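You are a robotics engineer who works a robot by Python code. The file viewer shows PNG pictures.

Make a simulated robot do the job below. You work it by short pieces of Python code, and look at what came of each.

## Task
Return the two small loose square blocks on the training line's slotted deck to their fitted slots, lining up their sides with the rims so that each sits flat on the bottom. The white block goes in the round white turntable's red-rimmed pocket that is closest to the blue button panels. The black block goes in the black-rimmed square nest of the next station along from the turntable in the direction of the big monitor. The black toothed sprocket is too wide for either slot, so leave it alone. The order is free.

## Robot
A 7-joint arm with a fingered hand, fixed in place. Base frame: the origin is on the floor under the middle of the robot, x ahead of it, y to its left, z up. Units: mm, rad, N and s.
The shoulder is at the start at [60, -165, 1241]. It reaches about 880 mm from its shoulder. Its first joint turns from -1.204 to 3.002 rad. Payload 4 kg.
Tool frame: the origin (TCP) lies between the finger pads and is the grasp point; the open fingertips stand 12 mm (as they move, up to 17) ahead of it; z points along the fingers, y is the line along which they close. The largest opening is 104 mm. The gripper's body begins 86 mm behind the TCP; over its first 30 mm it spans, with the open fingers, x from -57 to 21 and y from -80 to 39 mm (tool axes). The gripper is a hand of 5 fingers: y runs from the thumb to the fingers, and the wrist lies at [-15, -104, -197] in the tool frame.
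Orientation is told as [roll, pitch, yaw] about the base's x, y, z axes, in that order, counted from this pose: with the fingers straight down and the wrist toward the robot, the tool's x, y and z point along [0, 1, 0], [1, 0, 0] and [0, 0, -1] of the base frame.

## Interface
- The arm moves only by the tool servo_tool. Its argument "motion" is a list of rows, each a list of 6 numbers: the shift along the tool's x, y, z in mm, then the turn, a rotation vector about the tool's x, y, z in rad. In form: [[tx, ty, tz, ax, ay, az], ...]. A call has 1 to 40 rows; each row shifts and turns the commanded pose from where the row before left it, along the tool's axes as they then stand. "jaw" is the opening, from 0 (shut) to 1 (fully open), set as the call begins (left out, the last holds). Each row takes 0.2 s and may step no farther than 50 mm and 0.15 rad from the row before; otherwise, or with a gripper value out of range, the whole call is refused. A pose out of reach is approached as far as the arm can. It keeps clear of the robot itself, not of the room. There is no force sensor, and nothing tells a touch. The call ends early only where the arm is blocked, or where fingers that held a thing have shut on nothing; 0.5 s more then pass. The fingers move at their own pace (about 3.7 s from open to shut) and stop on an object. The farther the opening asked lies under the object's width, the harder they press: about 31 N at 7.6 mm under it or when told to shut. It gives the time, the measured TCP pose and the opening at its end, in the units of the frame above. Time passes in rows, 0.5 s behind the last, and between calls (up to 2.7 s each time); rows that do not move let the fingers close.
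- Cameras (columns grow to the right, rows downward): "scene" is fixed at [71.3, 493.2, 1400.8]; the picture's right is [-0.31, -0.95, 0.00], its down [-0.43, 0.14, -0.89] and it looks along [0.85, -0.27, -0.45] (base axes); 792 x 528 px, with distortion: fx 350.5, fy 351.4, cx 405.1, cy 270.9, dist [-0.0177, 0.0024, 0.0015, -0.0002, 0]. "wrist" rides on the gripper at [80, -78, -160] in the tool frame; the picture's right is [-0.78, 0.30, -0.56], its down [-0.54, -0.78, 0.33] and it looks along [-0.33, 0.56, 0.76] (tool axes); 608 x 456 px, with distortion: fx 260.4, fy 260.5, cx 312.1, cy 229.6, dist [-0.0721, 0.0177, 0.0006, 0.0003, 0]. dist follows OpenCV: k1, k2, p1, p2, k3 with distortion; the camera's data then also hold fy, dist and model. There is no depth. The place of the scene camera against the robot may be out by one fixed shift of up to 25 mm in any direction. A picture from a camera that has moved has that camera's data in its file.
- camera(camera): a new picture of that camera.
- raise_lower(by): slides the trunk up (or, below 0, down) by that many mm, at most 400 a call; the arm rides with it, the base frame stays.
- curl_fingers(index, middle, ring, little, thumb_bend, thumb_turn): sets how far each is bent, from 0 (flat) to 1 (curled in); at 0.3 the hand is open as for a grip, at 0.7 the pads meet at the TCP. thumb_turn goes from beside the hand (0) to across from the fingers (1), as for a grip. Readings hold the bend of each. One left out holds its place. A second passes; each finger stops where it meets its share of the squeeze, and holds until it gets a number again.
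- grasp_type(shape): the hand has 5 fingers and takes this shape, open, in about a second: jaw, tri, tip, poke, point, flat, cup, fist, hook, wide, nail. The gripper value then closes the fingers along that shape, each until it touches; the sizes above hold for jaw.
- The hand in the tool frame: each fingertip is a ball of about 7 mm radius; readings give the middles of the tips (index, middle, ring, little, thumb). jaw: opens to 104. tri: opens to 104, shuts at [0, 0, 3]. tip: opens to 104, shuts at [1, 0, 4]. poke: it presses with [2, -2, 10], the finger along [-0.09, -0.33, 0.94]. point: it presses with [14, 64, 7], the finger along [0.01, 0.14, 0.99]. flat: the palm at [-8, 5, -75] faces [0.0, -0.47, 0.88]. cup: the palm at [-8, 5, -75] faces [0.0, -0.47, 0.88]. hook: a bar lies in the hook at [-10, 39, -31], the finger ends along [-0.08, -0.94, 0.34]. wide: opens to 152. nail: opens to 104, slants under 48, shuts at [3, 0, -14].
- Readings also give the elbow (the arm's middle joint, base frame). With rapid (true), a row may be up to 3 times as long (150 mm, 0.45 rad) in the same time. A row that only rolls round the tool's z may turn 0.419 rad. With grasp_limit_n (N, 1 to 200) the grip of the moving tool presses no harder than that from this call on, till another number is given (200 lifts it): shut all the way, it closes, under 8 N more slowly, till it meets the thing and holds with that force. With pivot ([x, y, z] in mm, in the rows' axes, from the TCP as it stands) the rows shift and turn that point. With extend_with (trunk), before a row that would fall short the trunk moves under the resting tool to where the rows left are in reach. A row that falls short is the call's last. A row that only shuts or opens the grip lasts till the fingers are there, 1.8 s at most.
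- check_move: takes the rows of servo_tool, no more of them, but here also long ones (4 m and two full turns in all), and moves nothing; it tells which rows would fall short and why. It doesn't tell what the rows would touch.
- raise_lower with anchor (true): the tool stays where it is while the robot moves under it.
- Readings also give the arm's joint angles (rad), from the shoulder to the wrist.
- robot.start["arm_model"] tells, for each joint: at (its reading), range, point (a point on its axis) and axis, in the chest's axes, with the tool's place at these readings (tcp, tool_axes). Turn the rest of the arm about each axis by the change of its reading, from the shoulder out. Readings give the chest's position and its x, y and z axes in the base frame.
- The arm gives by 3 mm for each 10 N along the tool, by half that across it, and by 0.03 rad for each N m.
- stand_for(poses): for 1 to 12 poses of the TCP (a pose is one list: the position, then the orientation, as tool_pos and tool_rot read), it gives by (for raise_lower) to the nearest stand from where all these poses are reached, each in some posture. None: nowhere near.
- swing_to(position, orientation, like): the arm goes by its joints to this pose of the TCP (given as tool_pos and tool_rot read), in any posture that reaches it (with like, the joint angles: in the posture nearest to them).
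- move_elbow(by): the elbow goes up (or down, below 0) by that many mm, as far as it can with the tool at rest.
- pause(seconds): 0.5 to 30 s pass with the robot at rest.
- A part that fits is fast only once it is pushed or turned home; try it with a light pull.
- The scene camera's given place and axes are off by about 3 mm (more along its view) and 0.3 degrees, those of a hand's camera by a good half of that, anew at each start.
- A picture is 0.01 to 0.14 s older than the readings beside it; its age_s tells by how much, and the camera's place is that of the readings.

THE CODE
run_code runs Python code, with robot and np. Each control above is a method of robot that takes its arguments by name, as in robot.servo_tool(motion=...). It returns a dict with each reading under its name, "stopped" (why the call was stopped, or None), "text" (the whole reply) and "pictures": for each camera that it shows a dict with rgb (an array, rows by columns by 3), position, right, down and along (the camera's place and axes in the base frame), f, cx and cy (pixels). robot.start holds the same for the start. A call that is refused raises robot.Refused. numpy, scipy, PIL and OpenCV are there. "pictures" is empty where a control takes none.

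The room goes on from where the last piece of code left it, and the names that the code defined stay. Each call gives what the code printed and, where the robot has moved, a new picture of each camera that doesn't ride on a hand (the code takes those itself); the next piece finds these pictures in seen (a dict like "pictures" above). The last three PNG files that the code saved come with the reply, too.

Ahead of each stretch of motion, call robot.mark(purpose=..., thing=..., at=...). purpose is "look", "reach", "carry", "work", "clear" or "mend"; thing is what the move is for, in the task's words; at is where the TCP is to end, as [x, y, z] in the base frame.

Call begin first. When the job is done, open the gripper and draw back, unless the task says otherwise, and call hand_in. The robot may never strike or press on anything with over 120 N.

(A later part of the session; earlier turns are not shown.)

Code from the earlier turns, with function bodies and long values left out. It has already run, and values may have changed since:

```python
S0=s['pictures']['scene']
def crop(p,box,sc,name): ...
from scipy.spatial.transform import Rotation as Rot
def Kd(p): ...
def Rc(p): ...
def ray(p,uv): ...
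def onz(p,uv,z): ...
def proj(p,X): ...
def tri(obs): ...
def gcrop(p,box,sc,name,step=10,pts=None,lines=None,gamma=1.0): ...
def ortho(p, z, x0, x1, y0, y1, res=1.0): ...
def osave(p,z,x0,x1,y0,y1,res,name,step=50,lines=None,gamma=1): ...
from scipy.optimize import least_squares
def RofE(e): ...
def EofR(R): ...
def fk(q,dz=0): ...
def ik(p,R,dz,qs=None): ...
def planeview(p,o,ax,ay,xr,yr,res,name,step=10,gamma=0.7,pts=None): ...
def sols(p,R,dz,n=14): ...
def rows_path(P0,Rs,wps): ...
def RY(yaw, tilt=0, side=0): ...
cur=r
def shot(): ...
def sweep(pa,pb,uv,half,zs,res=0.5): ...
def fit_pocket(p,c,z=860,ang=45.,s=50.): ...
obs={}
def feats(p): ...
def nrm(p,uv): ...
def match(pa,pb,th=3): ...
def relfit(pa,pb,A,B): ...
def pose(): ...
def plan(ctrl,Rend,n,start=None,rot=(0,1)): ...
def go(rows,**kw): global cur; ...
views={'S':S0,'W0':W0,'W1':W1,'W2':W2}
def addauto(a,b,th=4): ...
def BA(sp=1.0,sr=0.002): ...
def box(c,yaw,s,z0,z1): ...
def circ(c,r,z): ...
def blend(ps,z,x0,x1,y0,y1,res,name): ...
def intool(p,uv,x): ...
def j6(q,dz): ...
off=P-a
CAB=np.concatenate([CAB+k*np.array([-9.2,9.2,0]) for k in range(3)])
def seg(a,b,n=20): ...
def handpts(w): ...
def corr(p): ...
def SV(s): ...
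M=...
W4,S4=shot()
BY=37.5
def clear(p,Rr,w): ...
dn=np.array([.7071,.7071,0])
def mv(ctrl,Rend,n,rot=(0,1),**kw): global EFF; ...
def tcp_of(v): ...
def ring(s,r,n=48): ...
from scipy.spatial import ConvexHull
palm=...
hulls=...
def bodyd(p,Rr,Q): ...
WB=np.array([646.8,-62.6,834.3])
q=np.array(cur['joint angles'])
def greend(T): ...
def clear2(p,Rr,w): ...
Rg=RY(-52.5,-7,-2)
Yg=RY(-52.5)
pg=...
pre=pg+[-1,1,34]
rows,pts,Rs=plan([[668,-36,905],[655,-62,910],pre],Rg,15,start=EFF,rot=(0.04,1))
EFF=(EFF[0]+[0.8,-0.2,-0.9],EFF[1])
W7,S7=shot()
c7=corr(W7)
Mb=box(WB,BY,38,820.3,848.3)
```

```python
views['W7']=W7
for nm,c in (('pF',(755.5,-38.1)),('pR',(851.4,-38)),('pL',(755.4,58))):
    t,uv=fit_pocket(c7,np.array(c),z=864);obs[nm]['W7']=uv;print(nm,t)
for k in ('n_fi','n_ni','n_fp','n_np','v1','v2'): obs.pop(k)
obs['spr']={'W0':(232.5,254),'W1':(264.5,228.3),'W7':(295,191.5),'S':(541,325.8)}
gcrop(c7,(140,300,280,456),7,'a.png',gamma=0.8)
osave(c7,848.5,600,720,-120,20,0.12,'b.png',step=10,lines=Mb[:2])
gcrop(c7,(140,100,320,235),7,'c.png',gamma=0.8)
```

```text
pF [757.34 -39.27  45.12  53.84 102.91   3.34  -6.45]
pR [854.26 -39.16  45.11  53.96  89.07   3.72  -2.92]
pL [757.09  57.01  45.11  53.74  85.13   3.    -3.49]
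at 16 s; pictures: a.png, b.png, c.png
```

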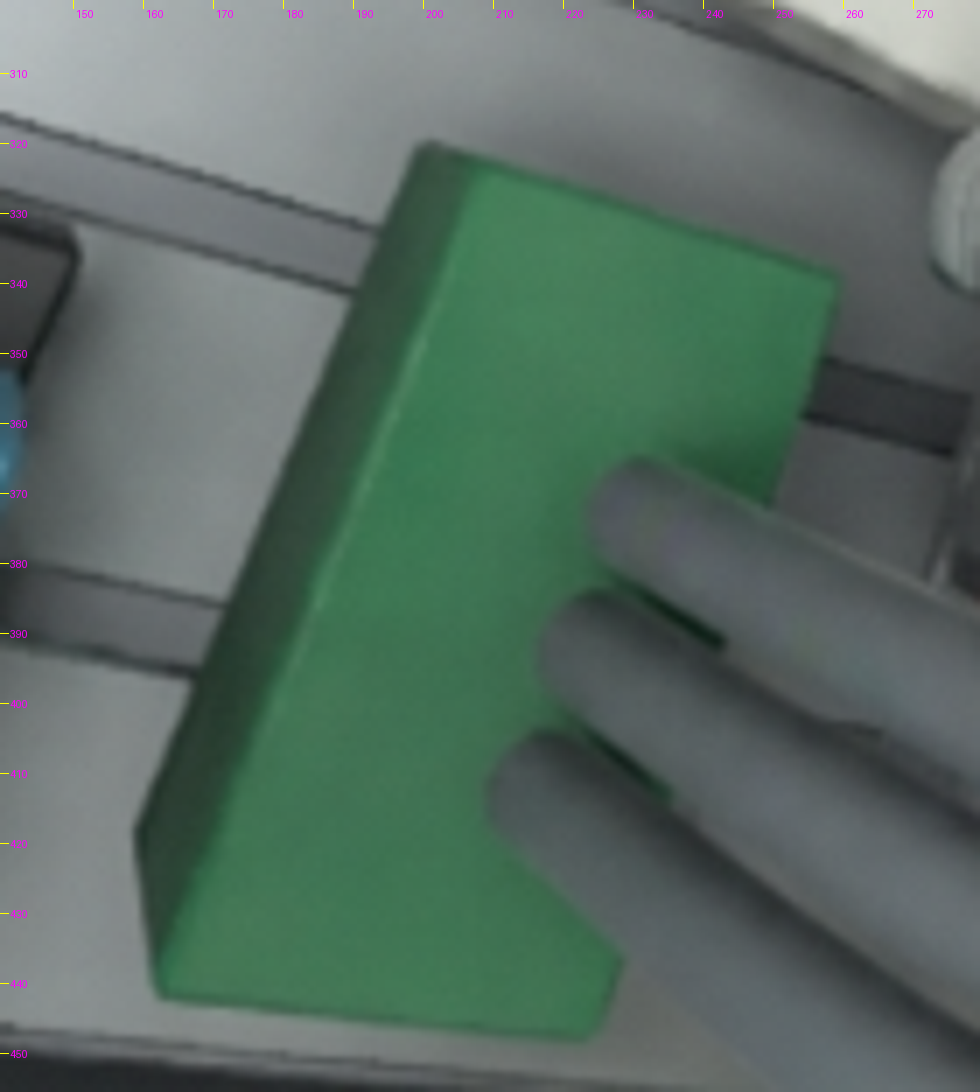

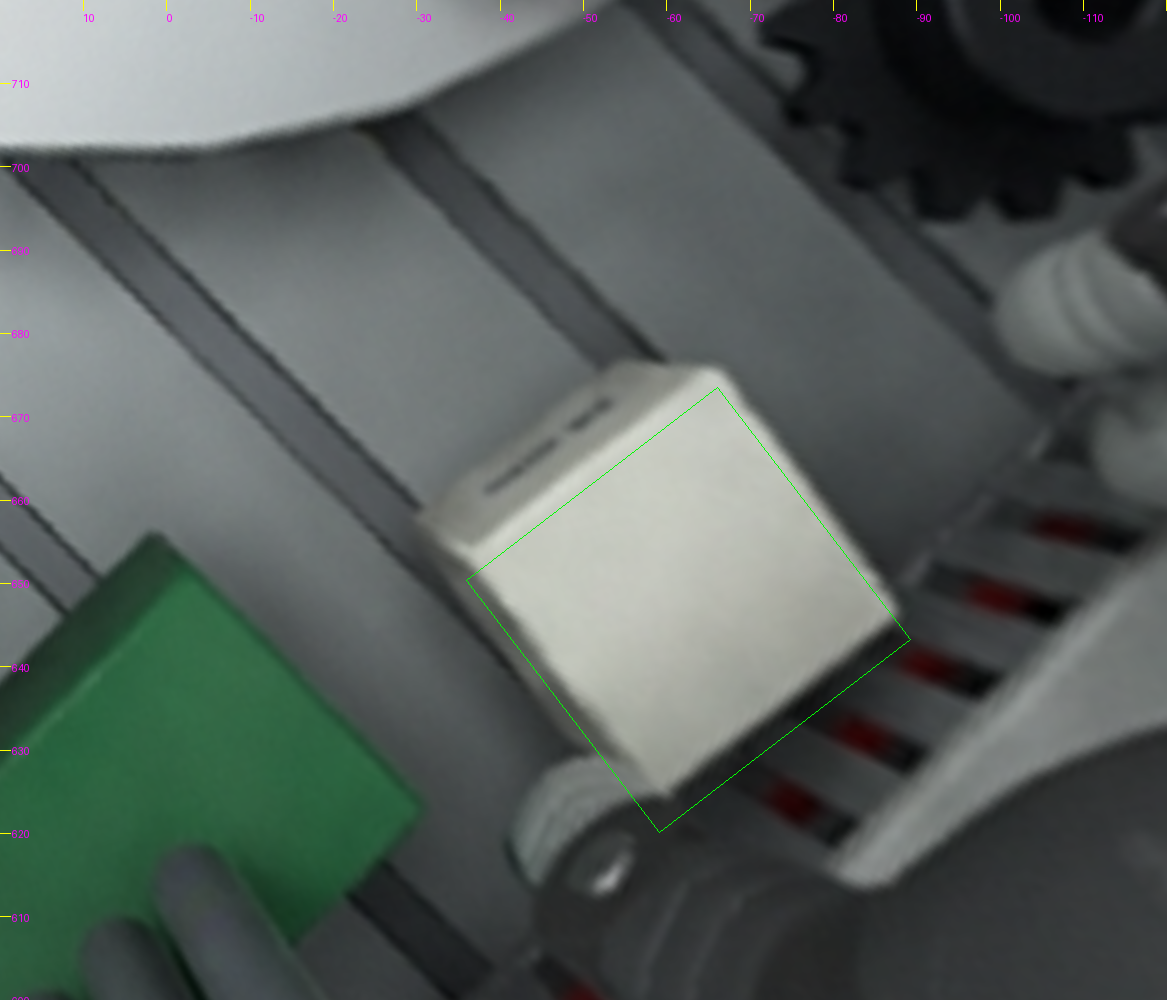

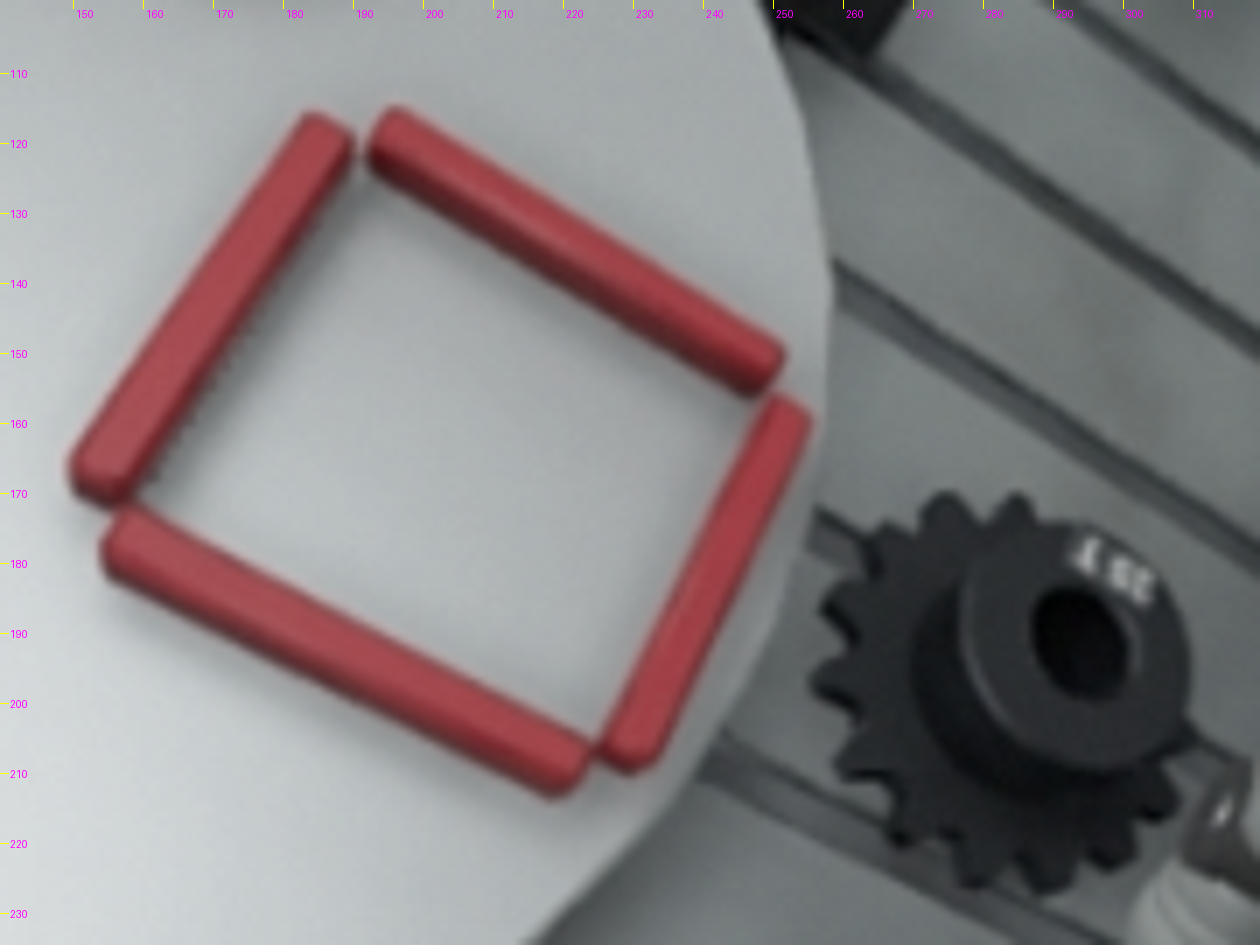

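```python
obs['spr']['W7']=(294,191.5)
obs['g_fi']['W7']=(207.5,322.3);obs['g_ni']['W7']=(161.8,442)
obs['g_fi']['W4']=(240,241.5);obs['g_fi']['W6']=(255.3,258.5)
obs['g_fp']={'W7':(259.7,338.5),'W1':(168,254),'W0':(156.5,277.7)}
V,xb,Xb=BA()
p7,R7=tcp_of(V['W7']);print(p7,p7-EFF[0])
cs_=[onz(V['W7'],uv,849) for uv in((271.3,256.7),(306.5,279.3),(288.8,319.7),(249.8,299))];print(cs_,np.mean(cs_,0))
```

```text
handeye [-0.26  0.37  1.38  1.24  2.32 -1.03]
S [ 4.28 -5.03 11.15  0.36 -3.74  0.49]
W0 [ 0.35  0.55  0.27 -0.56 -0.73 -0.57]
W1 [-1.36 -0.47 -0.62 -0.24  0.7  -0.1 ]
W2 [ 0.75 -0.15  0.11  1.25 -0.43 -0.28]
W3 [0.51 0.24 0.14 0.26 0.25 0.5 ]
W4 [ 0.04 -0.37  0.75 -0.06  0.26 -1.75]
W5 [-0.1  -0.35 -0.49 -0.17 -0.87  0.32]
W6 [-0.12 -0.37 -0.14 -0.73 -0.06  1.37]
W7 [-0.67  0.59 -0.42  0.38  1.55 -0.19]
pF [756.08 -38.46 863.75] [0.4  0.23 0.05 0.   0.   0.   0.   0.   0.21]
pR [852.44 -38.31 863.79] [0.17 0.84 0.22 0.   0.   0.   0.   0.   0.53]
pL [755.42  57.42 864.76] [0.   0.63 0.74 0.33 1.39 0.29 0.47 0.47 0.55]
pB [851.74  57.86 864.32] [0.   1.02 1.13 0.48 1.42 0.43 0.24 1.05 0.  ]
w_fi [691.87 -45.   848.38] [0.99 0.41 0.98 0.35 0.   0.   0.   0.   0.  ]
w_fp [659.25 -64.   849.06] [0.   1.45 1.09 1.63 0.   0.   0.   0.   0.  ]
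w_np [638.49 -33.32 851.24] [0.   0.24 0.21 0.04 0.   0.   0.   0.   0.  ]
w_ni [671.64 -12.87 847.11] [0.4  0.44 0.28 0.14 0.   0.   0.   0.   0.  ]
g_fi [652.24  -1.41 853.34] [0.   1.34 0.72 1.51 0.   1.41 0.   1.27 2.28]
g_ni [602.38  47.32 854.53] [0.   1.37 0.   0.5  0.   0.   0.   0.   0.46]
vb1 [595.77  93.51 823.45] [0.   0.21 0.   0.12 0.   0.   0.   0.   0.  ]
vb2 [542.42 147.03 822.2 ] [0.61 0.   0.   0.3  0.   0.   0.   0.   0.  ]
v3 [550.3  140.07 872.31] [1.08 0.   0.   0.46 0.   0.   0.   0.   0.  ]
v4 [573.45 163.85 871.61] [0.41 0.   0.   0.19 0.   0.   0.   0.   0.  ]
spr [ 722.82 -113.82  843.23] [0.98 0.49 0.7  0.   0.   0.   0.   0.   0.83]
g_fp [623.96 -29.15 852.98] [0.   0.15 0.26 0.   0.   0.   0.   0.   0.1 ]
[652.39 -69.67 877.48] [-0.61 -0.5  -0.39]
[array([675.23, -64.35, 849.  ]), array([645.24, -86.99, 849.  ]), array([623.24, -57.61, 849.  ]), array([652.5 , -34.88, 849.  ])] [649.05 -60.96 849.  ]
at 16 s; pictures: none, as the robot has not moved
```

```python
EFF=(p7,EFF[1]);WB=np.array([648.6,-61.3,835])
pm=WB*[1,1,0]+Yg@[0,-28.9,-850]-Rg@[-.4,-37.7,3];pg=WB*[1,1,0]+Yg@[0,-27.3,-843.7]-Rg@[-.4,-37.7,3]
print(pm,clear2(pm,Rg,60));print(pg,clear2(pg,Rg,60))
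wps=[(EFF[0]*(1-s)+pm*s,Rg) for s in (0.2,0.5,0.8,1.0)]+[(pm*.35+pg*.65,Rg),(pg,Rg)]
robot.mark(purpose='reach',thing='white block',at=list(pg.round()))
go(rows_path(*EFF,wps));EFF=wps[-1];P,R=pose();print(P-EFF[0])
W8,S8=shot();c8=corr(W8)
Mb=box(WB,BY,38,821,849)
gcrop(c8,(235,205,370,375),6.5,'a.png',lines=[proj(c8,L) for L in Mb],gamma=0.8)
crop(W8,(0,0,608,456),2,'b.png')
gcrop(S8,(490,270,620,390),7,'c.png',gamma=0.7)
```

```text
[654.41 -68.04 848.37] body [ 8.66 15.56 48.24 19.73] green 2.3 duct 7.8 fing-block 19.2 thumb-block 2.3 tipz 839.6 thz 850.0
[655.38 -69.31 842.07] body [ 5.52 13.88 50.6  21.25] green 2.6 duct 7.5 fing-block 20.8 thumb-block 0.6 tipz 833.3 thz 843.7
time_s: 17.9
tool_pos: [654.9, -69.3, 842.3]
tool_rot: [-0.031, 0.123, -0.911]
opening: 59.1
shape: tri
bend: [0.47, 0.47, 0.95, 0.96, 0.47, 1.0]
fingertips: [[8.3, 37.3, 4.3], [-9.8, 37.3, 3.7], [-25.5, -6.8, -54.8], [-36.8, -7.3, -62.0], [-0.9, -38.2, 3.3]]
joint angles: [1.381, 0.312, -1.395, 1.243, -2.292, 1.763, -1.396]
elbow: [386.5, -249.1, 1042.4]
joints allow a turn about the tool's z of: [0.873, -1.396]
trunk travel left (down, up): [-596.0, 314.0]
chest position: [3.6, -0.0, 1099.9]
chest axes: [[1.0, 0.0, -0.0034], [0.0, 1.0, 0.0016], [0.0034, -0.0016, 1.0]]
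[-0.48  0.01  0.23]
at 18 s; pictures: scene, a.png, b.png, c.png
```

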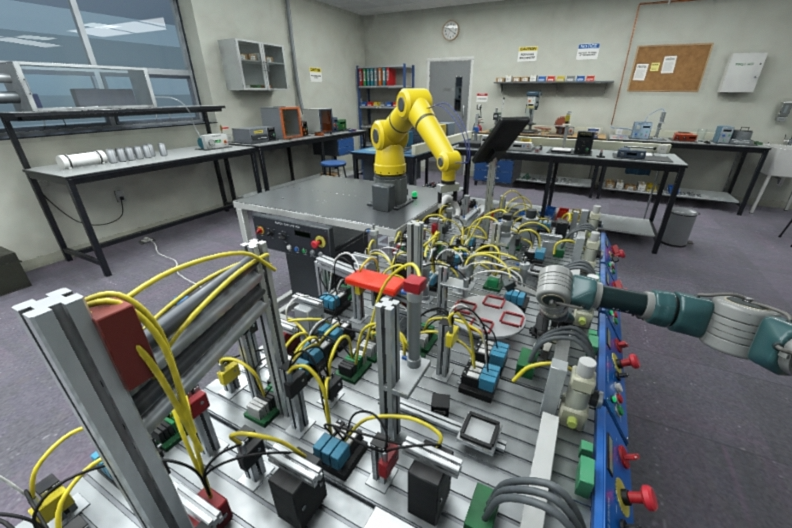

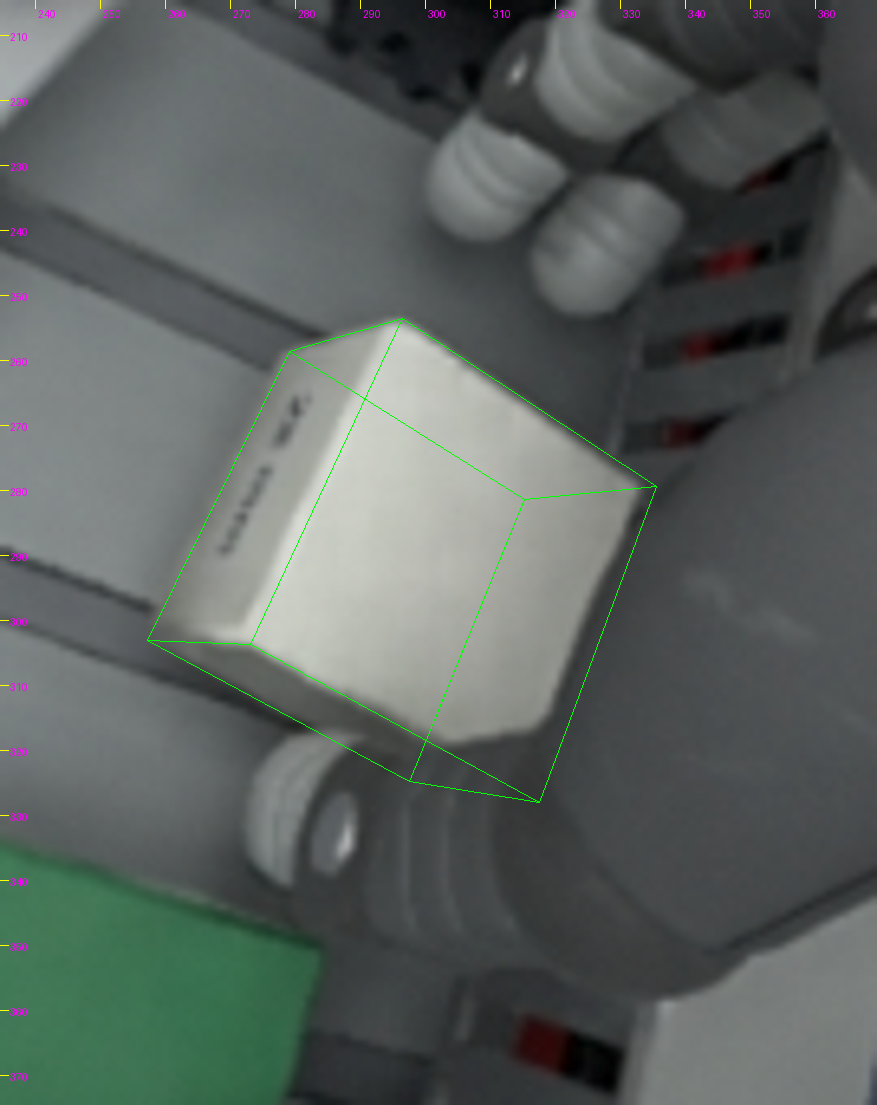

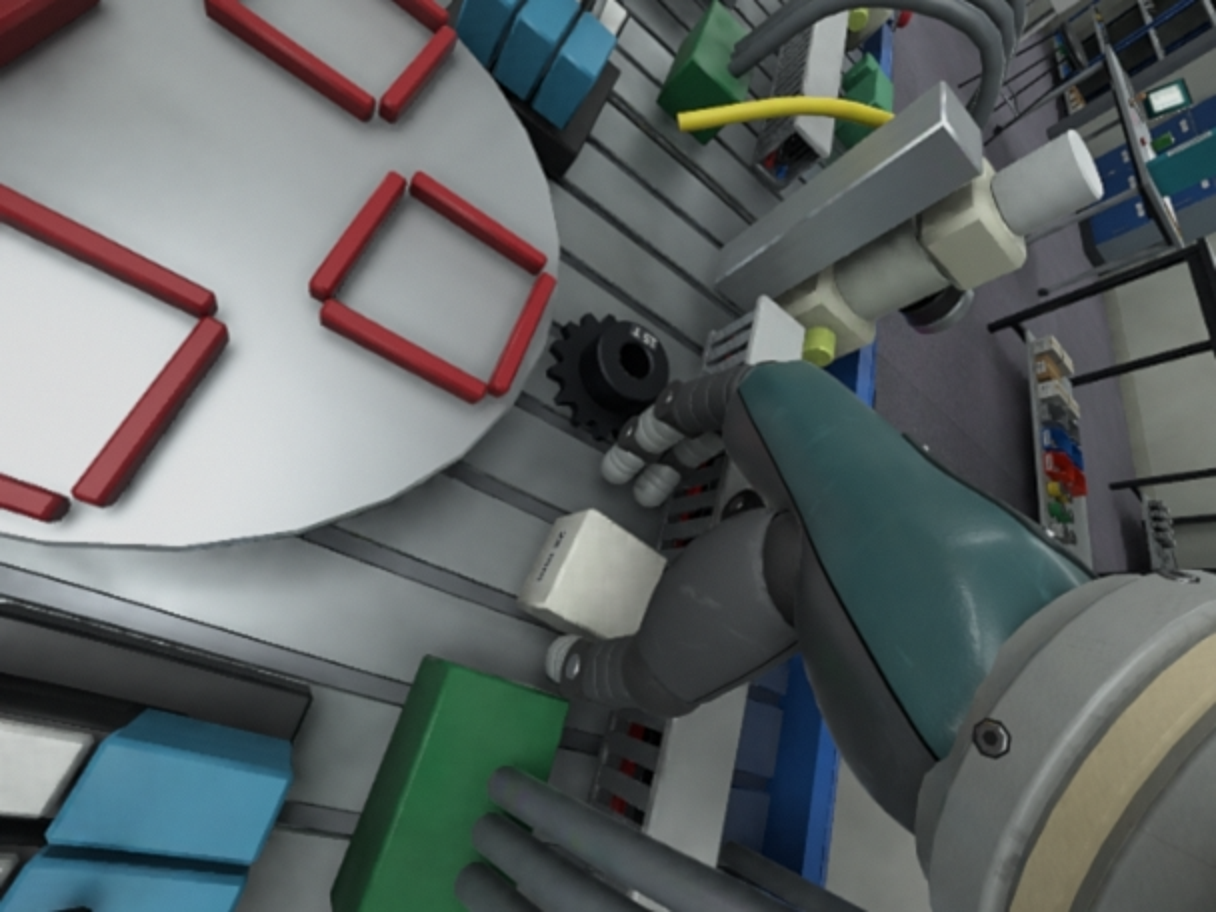

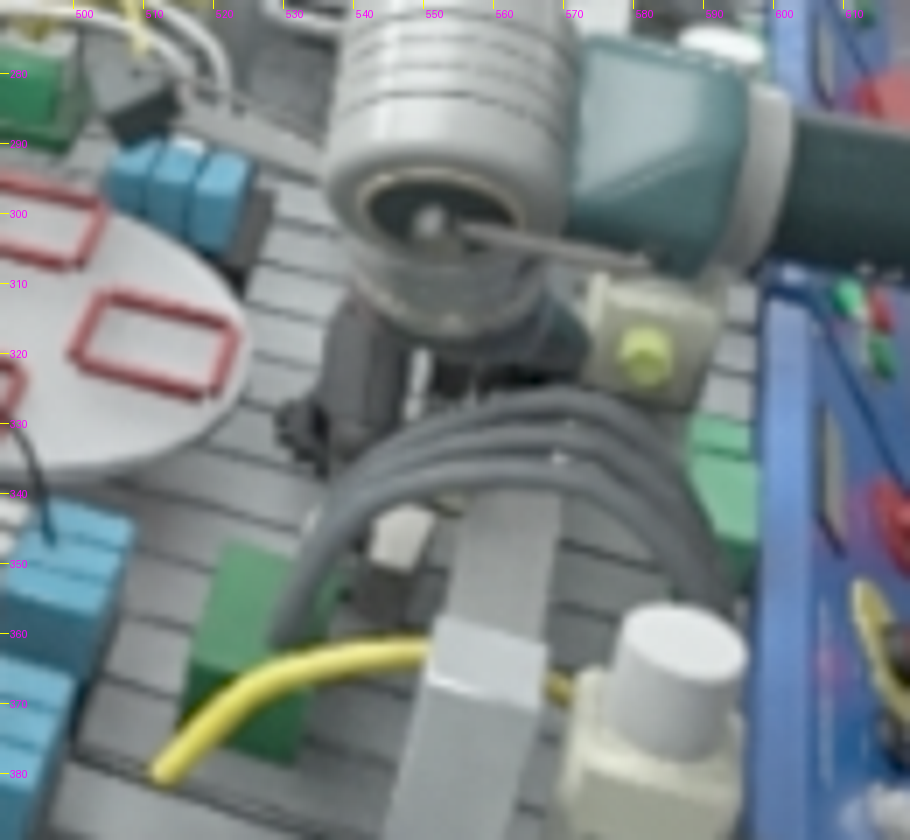

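```python
go([[0,0,0,0,0,0]],jaw=0.0,grasp_limit_n=12)
W9,S9=shot();c9=corr(W9);P,R=pose();print(P-EFF[0],np.array(cur['fingertips'])@R.T+P)
Mb=box(WB+10*Yg[:,1],BY,37,821,849)
gcrop(c9,(235,205,370,355),7,'a.png',lines=[proj(c9,L) for L in Mb],gamma=0.8)
gcrop(c9,(255,225,355,335),10,'b.png',gamma=0.8)
```

```text
time_s: 19.8
tool_pos: [654.9, -69.4, 842.4]
tool_rot: [-0.031, 0.123, -0.911]
opening: 34.7
shape: tri
bend: [0.58, 0.58, 0.98, 1.0, 0.56, 1.0]
fingertips: [[9.2, 22.5, 3.7], [-8.5, 23.0, 4.5], [-24.8, -6.9, -60.1], [-35.8, -6.9, -65.8], [-0.4, -24.6, 3.3]]
joint angles: [1.381, 0.312, -1.395, 1.243, -2.292, 1.763, -1.395]
elbow: [385.3, -251.4, 1044.2]
joints allow a turn about the tool's z of: [0.873, -1.396]
trunk travel left (down, up): [-596.0, 314.0]
chest position: [3.6, -0.0, 1099.9]
chest axes: [[1.0, 0.0, -0.0035], [0.0, 1.0, 0.0016], [0.0035, -0.0016, 1.0]]
[-0.48 -0.09  0.33] [[675.46 -81.09 835.69]
 [661.75 -92.32 835.38]
 [637.16 -83.94 903.63]
 [629.07 -91.16 909.62]
 [639.29 -50.1  842.16]]
at 20 s; pictures: scene, a.png, b.png
```

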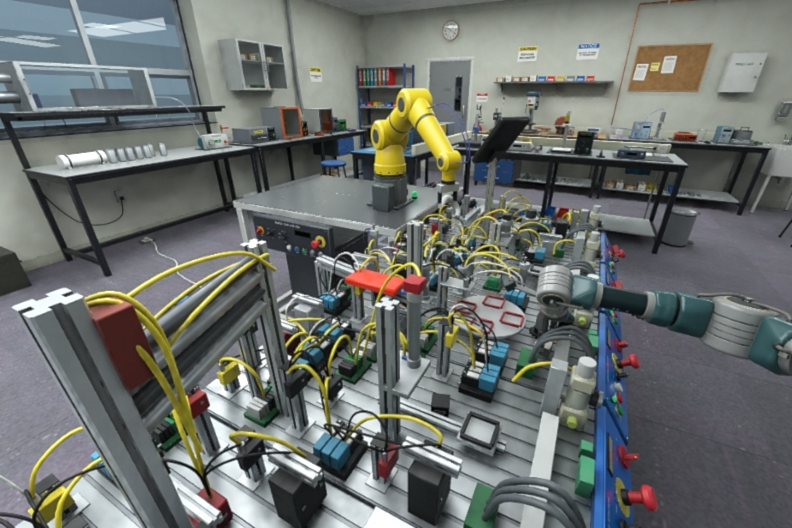

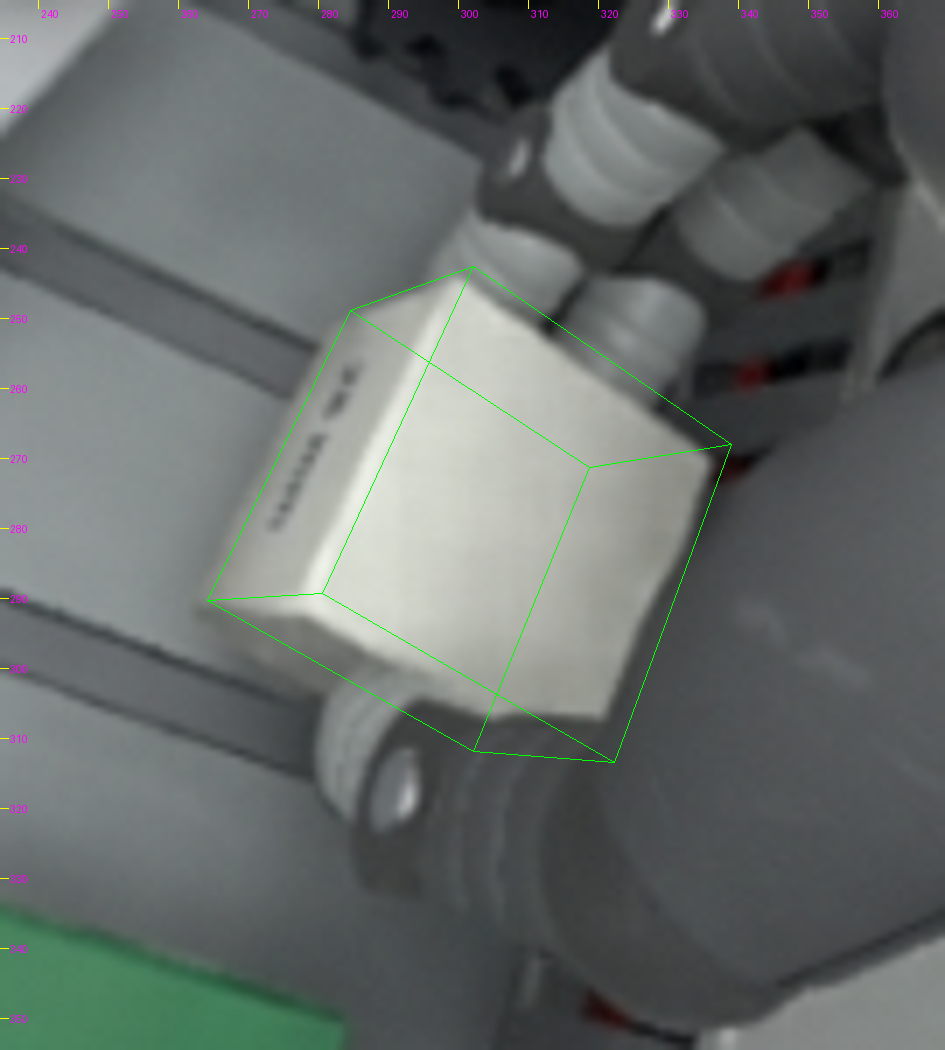

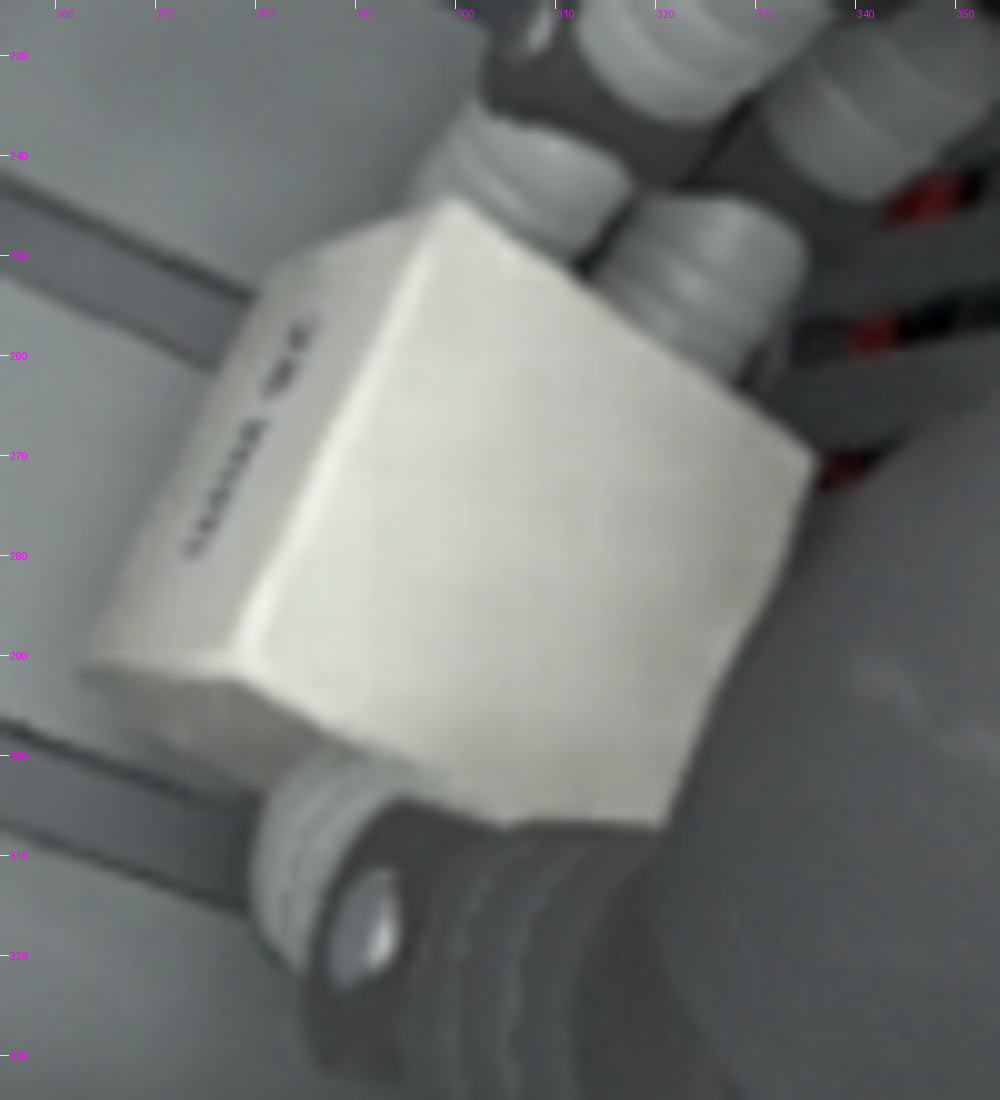

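```python
Rp=RY(-45,-7,-2)
ctrl=[[656,-68.5,905],[745,-43,906],[757,-40.6,896]]
rows,pts,Rs=plan(ctrl,Rp,11,start=EFF,rot=(0.2,1));print(pts)
print(robot.check_move(motion=rows)['text'])
robot.mark(purpose='carry',thing='white block',at=[757,-41,883])
mv(ctrl,Rp,11,rot=(0.2,1))
W10,S10=shot();c10=corr(W10);P,R=pose()
gcrop(c10,(235,205,370,355),7,'a.png',lines=[proj(c10,L) for L in box((756.5,-38.7),45,48,861,866)],gamma=0.8)
gcrop(c10,(255,225,355,335),10,'b.png',gamma=0.8)
gcrop(S10,(470,250,600,370),7,'c.png',gamma=0.7)
```

```text
rows 11 max step 17.9 mm 0.017 rad
[[655.6  -69.18 849.09]
 [656.62 -68.77 860.01]
 [659.55 -67.8  873.7 ]
 [666.22 -65.74 888.3 ]
 [678.53 -62.1  900.05]
 [694.98 -57.33 905.18]
 [711.85 -52.52 905.45]
 [727.47 -48.15 904.58]
 [740.89 -44.52 902.61]
 [751.08 -41.93 899.5 ]
 [757.   -40.6  896.  ]]
every row is in reach
fingertips at the last pose, as now bent (base frame): [[779.0, -50.0, 890.0], [767.0, -62.0, 891.0], [741.0, -57.0, 958.0], [734.0, -65.0, 966.0], [739.0, -22.0, 897.0]]
rows 11 max step 17.9 mm 0.017 rad
time_s: 22.7
tool_pos: [758.6, -38.7, 897.6]
tool_rot: [-0.037, 0.12, -0.786]
opening: 34.8
shape: tri
bend: [0.58, 0.58, 1.0, 1.0, 0.56, 1.0]
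fingertips: [[9.2, 22.5, 3.7], [-8.9, 23.2, 4.3], [-25.4, -4.6, -64.9], [-36.9, -6.4, -71.0], [0.8, -25.4, 3.3]]
joint angles: [1.555, -0.113, -1.403, 0.337, -2.246, 1.466, -1.904]
elbow: [397.9, -108.6, 1100.6]
joints allow a turn about the tool's z of: [0.0, -1.047]
trunk travel left (down, up): [-596.0, 314.0]
chest position: [4.6, -0.6, 1100.5]
chest axes: [[1.0, 0.0, -0.0039], [0.0, 1.0, 0.001], [0.0039, -0.001, 1.0]]
err [1.6 1.9 1.6] [-3.01 -0.07 -0.35]
at 23 s; pictures: scene, a.png, b.png, c.png
```

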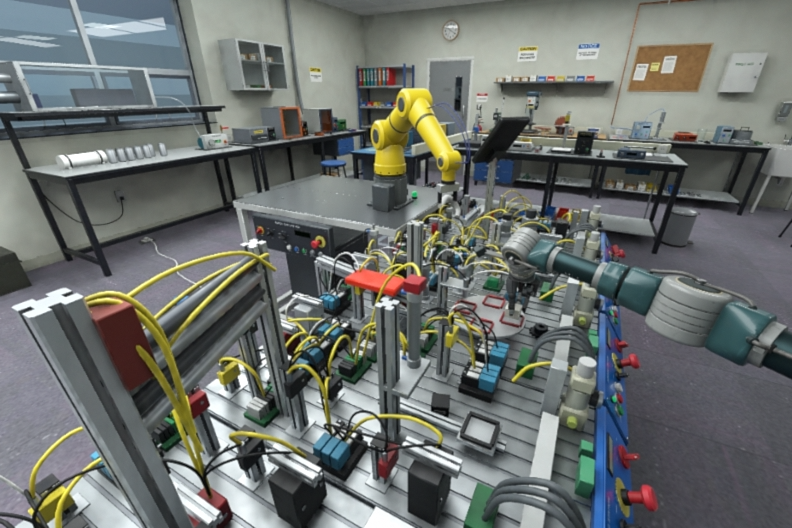

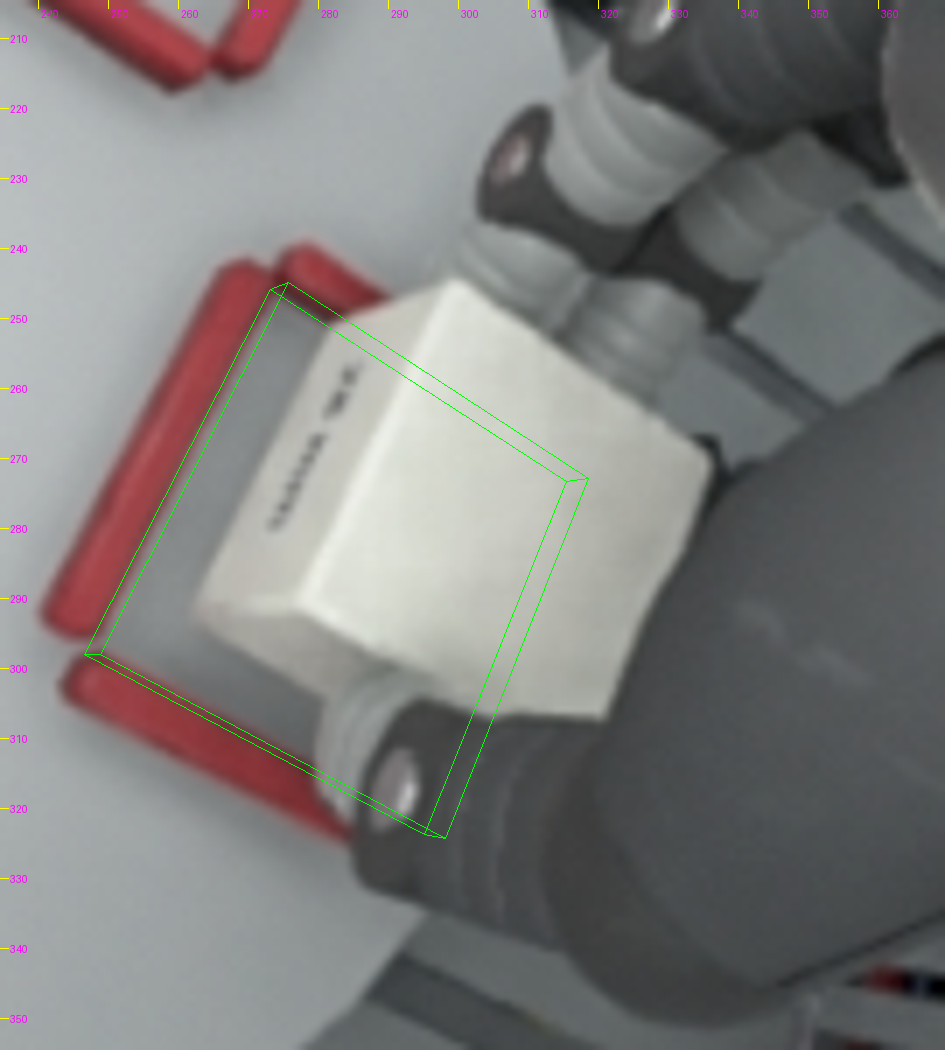

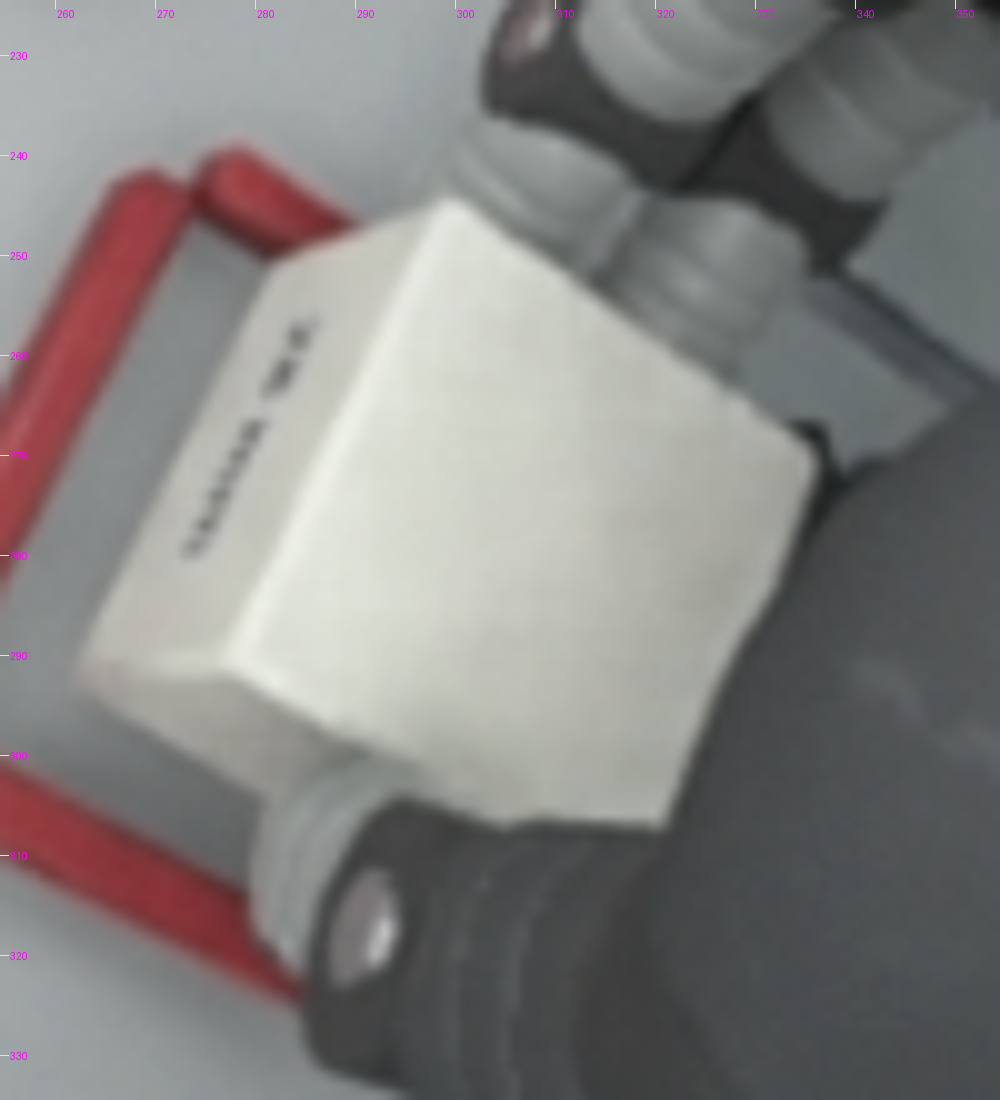

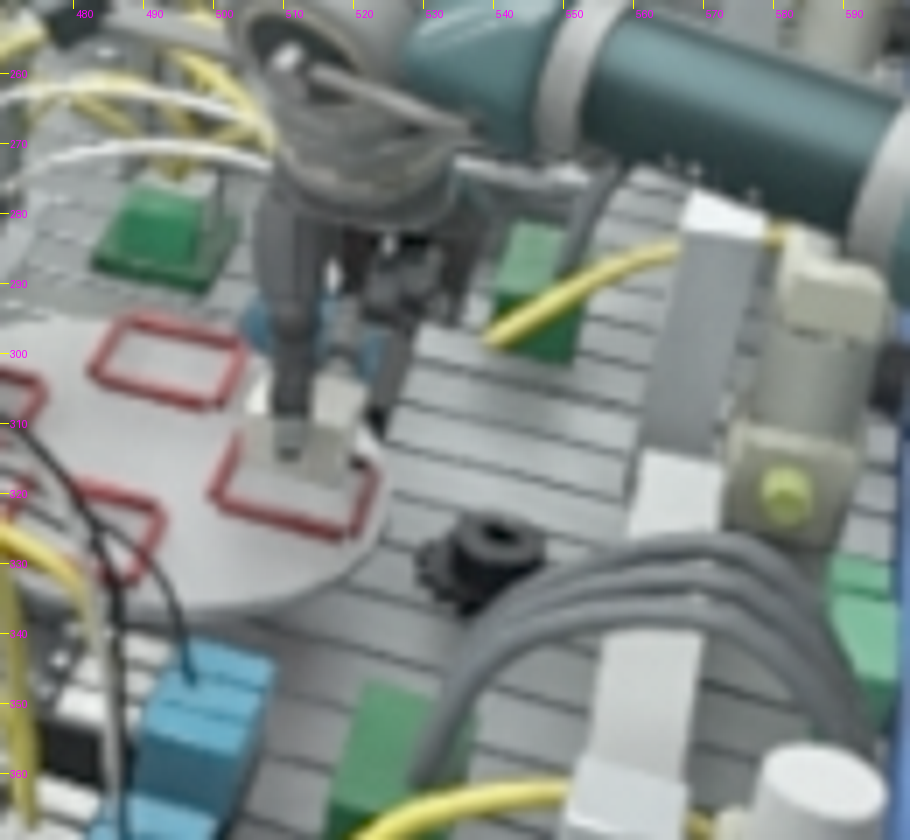

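```python
def fitbox(p,cor,c,yaw,s,h,zsig=1.0):
    def f(x):
        Rb=Rot.from_euler('xyz',np.radians([x[3],x[4],x[5]])).as_matrix()
        Q=np.array([[i*x[6]/2,j*x[6]/2,k*h] for (i,j,k),_ in cor])@Rb.T+x[:3]
        return np.r_[((proj(p,Q)-[uv for _,uv in cor])/0.4).ravel(),(x[2]-c[2])/zsig,x[3]/3,x[4]/3,(x[6]-s)/1]
    r=least_squares(f,[*c,0,0,yaw,s]);return r.x,abs(r.fun).max()
cor=[((1,-1,1),(299.5,243.6)),((-1,-1,1),(337.3,270.3)),((1,1,1),(277.5,291.5)),((1,-1,0),(281.5,250.5)),((1,1,0),(261.3,292.2))]
print(fitbox(c9,cor,[654,-67,821],37.5,36,28));print(fitbox(c10,cor,[758,-37,876.2],45,36,28))
a_,b_=onz(c10,(273.6,243.3),865.5),onz(c10,(246.8,297),865.5);print(a_,b_,(a_+b_)/2-np.linalg.norm(a_-b_)/2*dn,np.linalg.norm(a_-b_))
for nm,c in (('pR',(852.4,-38)),('pL',(755.4,58)),('pB',(852,58))):
    print(nm,fit_pocket(c10,np.array(c),z=864.5)[0])
```

```text
(array([654.24, -66.22, 821.4 ,   0.6 ,  -0.09,  37.18,  37.2 ]), np.float64(1.203352818117125))
(array([758.26, -37.13, 876.49,   0.25,   0.42,  44.38,  36.92]), np.float64(1.093909752260771))
[792.18 -37.46 865.5 ] [757.69  -3.6  865.5 ] [757.85 -37.62 865.5 ] 48.33513575627434
pR [853.51 -38.23  45.19  53.56 106.74   3.45  -5.55]
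pL [757.35  57.57  45.04  53.43 109.85   3.02  -8.6 ]
pB [852.97  57.66  44.99  53.46  61.98   3.08  -7.67]
at 23 s; pictures: none, as the robot has not moved
```

```python
Rp=RY(-44.5,-7,-2)
mv([EFF[0]+[-0.5,-0.6,-16.5]],Rp,5)
W11,S11=shot();c11=corr(W11);P,R=pose()
gcrop(c11,(245,215,355,335),9,'b.png',gamma=0.8)
gcrop(S11,(480,280,550,345),12,'c.png',gamma=0.8)
for nm,c in (('pR',(852.4,-38)),('pL',(755.4,58))):
    print(nm,fit_pocket(c11,np.array(c),z=864.5)[0])
```

```text
rows 5 max step 4.3 mm 0.002 rad
time_s: 24.7
tool_pos: [756.4, -41.6, 881.3]
tool_rot: [-0.037, 0.12, -0.78]
opening: 34.5
shape: tri
bend: [0.58, 0.58, 1.0, 1.0, 0.56, 1.0]
fingertips: [[9.2, 22.5, 3.7], [-8.9, 23.2, 4.3], [-24.5, -4.1, -64.9], [-36.9, -6.4, -71.0], [0.2, -25.3, 3.3]]
joint angles: [1.525, -0.07, -1.414, 0.422, -2.251, 1.466, -1.866]
elbow: [398.1, -120.0, 1086.0]
joints allow a turn about the tool's z of: [0.0, -1.047]
trunk travel left (down, up): [-596.0, 314.0]
chest position: [4.6, -0.9, 1100.5]
chest axes: [[1.0, 0.0, -0.0039], [0.0, 1.0, 0.0013], [0.0039, -0.0013, 1.0]]
err [-0.1 -0.4  1.8] [-3.01 -0.09 -3.08]
pR [852.53 -37.91  45.13  53.54 105.42   3.45  -5.17]
pL [756.33  57.95  45.01  53.47 109.05   3.04  -8.85]
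at 25 s; pictures: scene, b.png, c.png
```

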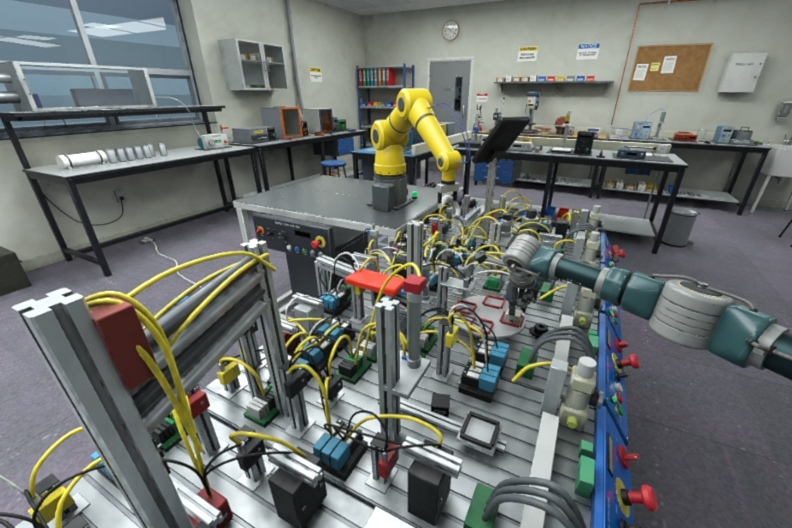

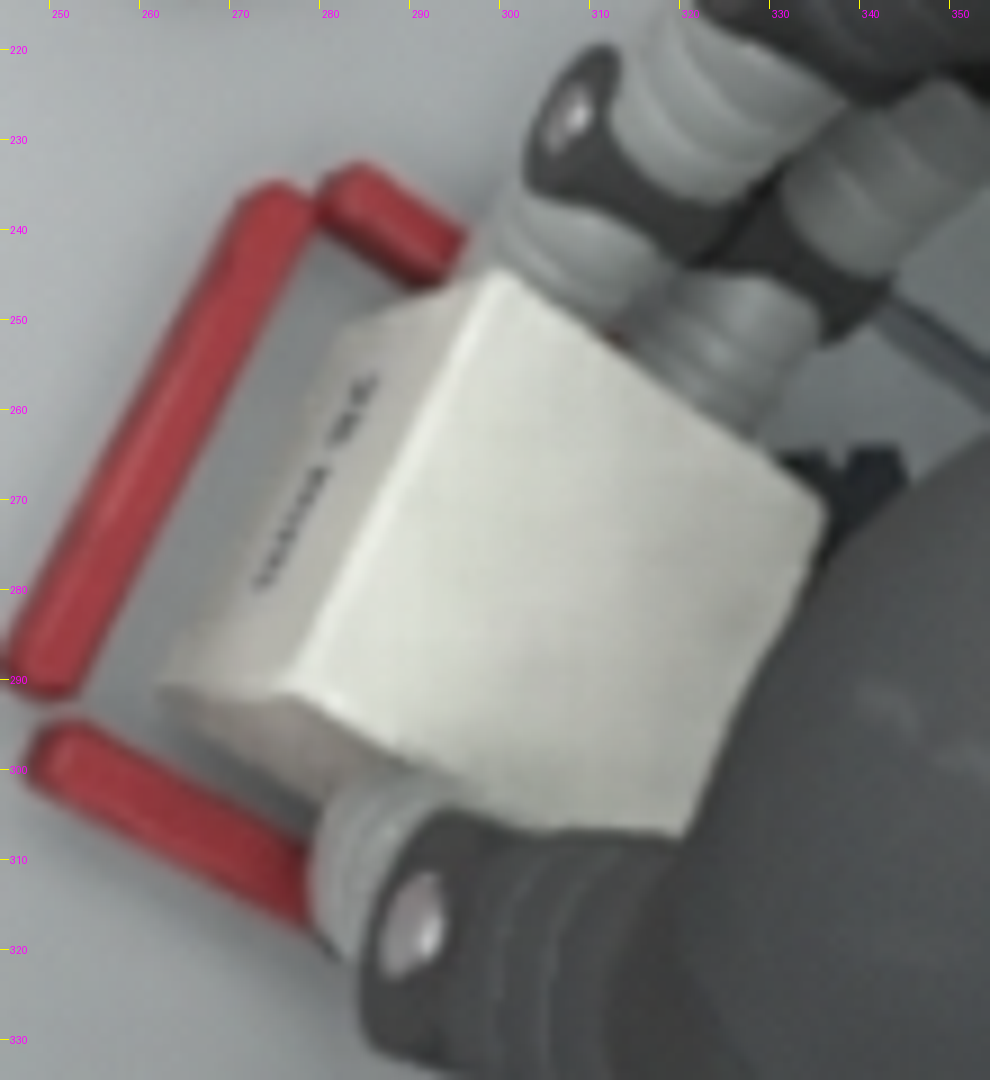

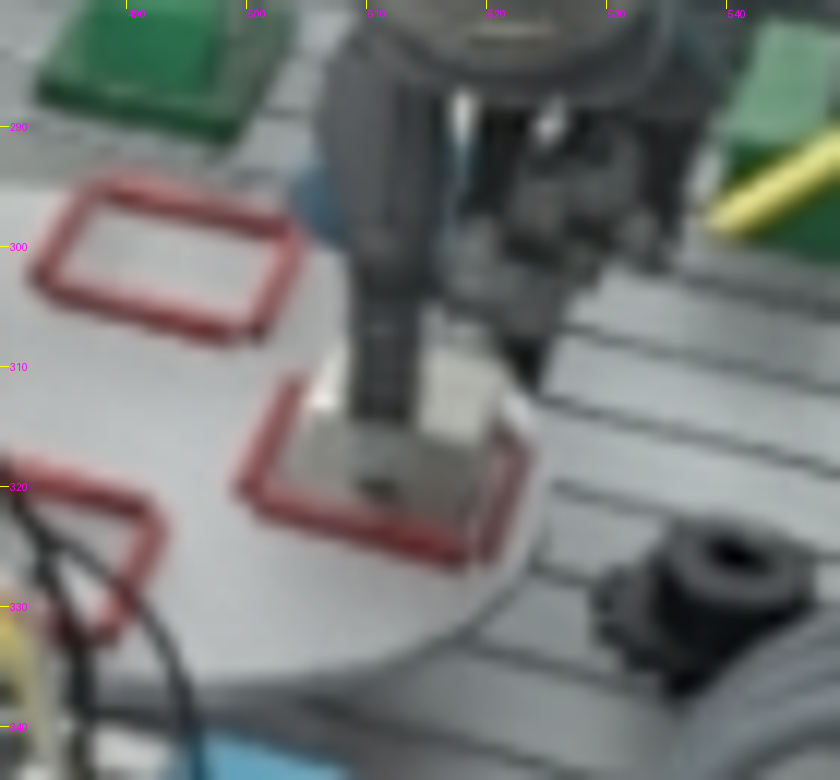

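```python
SS=V['S']
bc=[onz(SS,uv,849) for uv in((432.3,392.7),(449.7,394.7),(448.7,407.6),(430.6,405.5))];print(bc,np.mean(bc,0))
gcrop(W4,(0,0,200,130),6,'a.png',gamma=0.7)
gcrop(S0,(365,255,515,405),8,'b.png',gamma=0.8)
gcrop(S0,(360,370,540,528),7,'c.png',gamma=0.8)
```

```text
[array([583.64, 265.59, 849.  ]), array([567.12, 232.67, 849.  ]), array([536.24, 248.76, 849.  ]), array([552.55, 281.68, 849.  ])] [559.89 257.18 849.  ]
at 25 s; pictures: a.png, b.png, c.png
```

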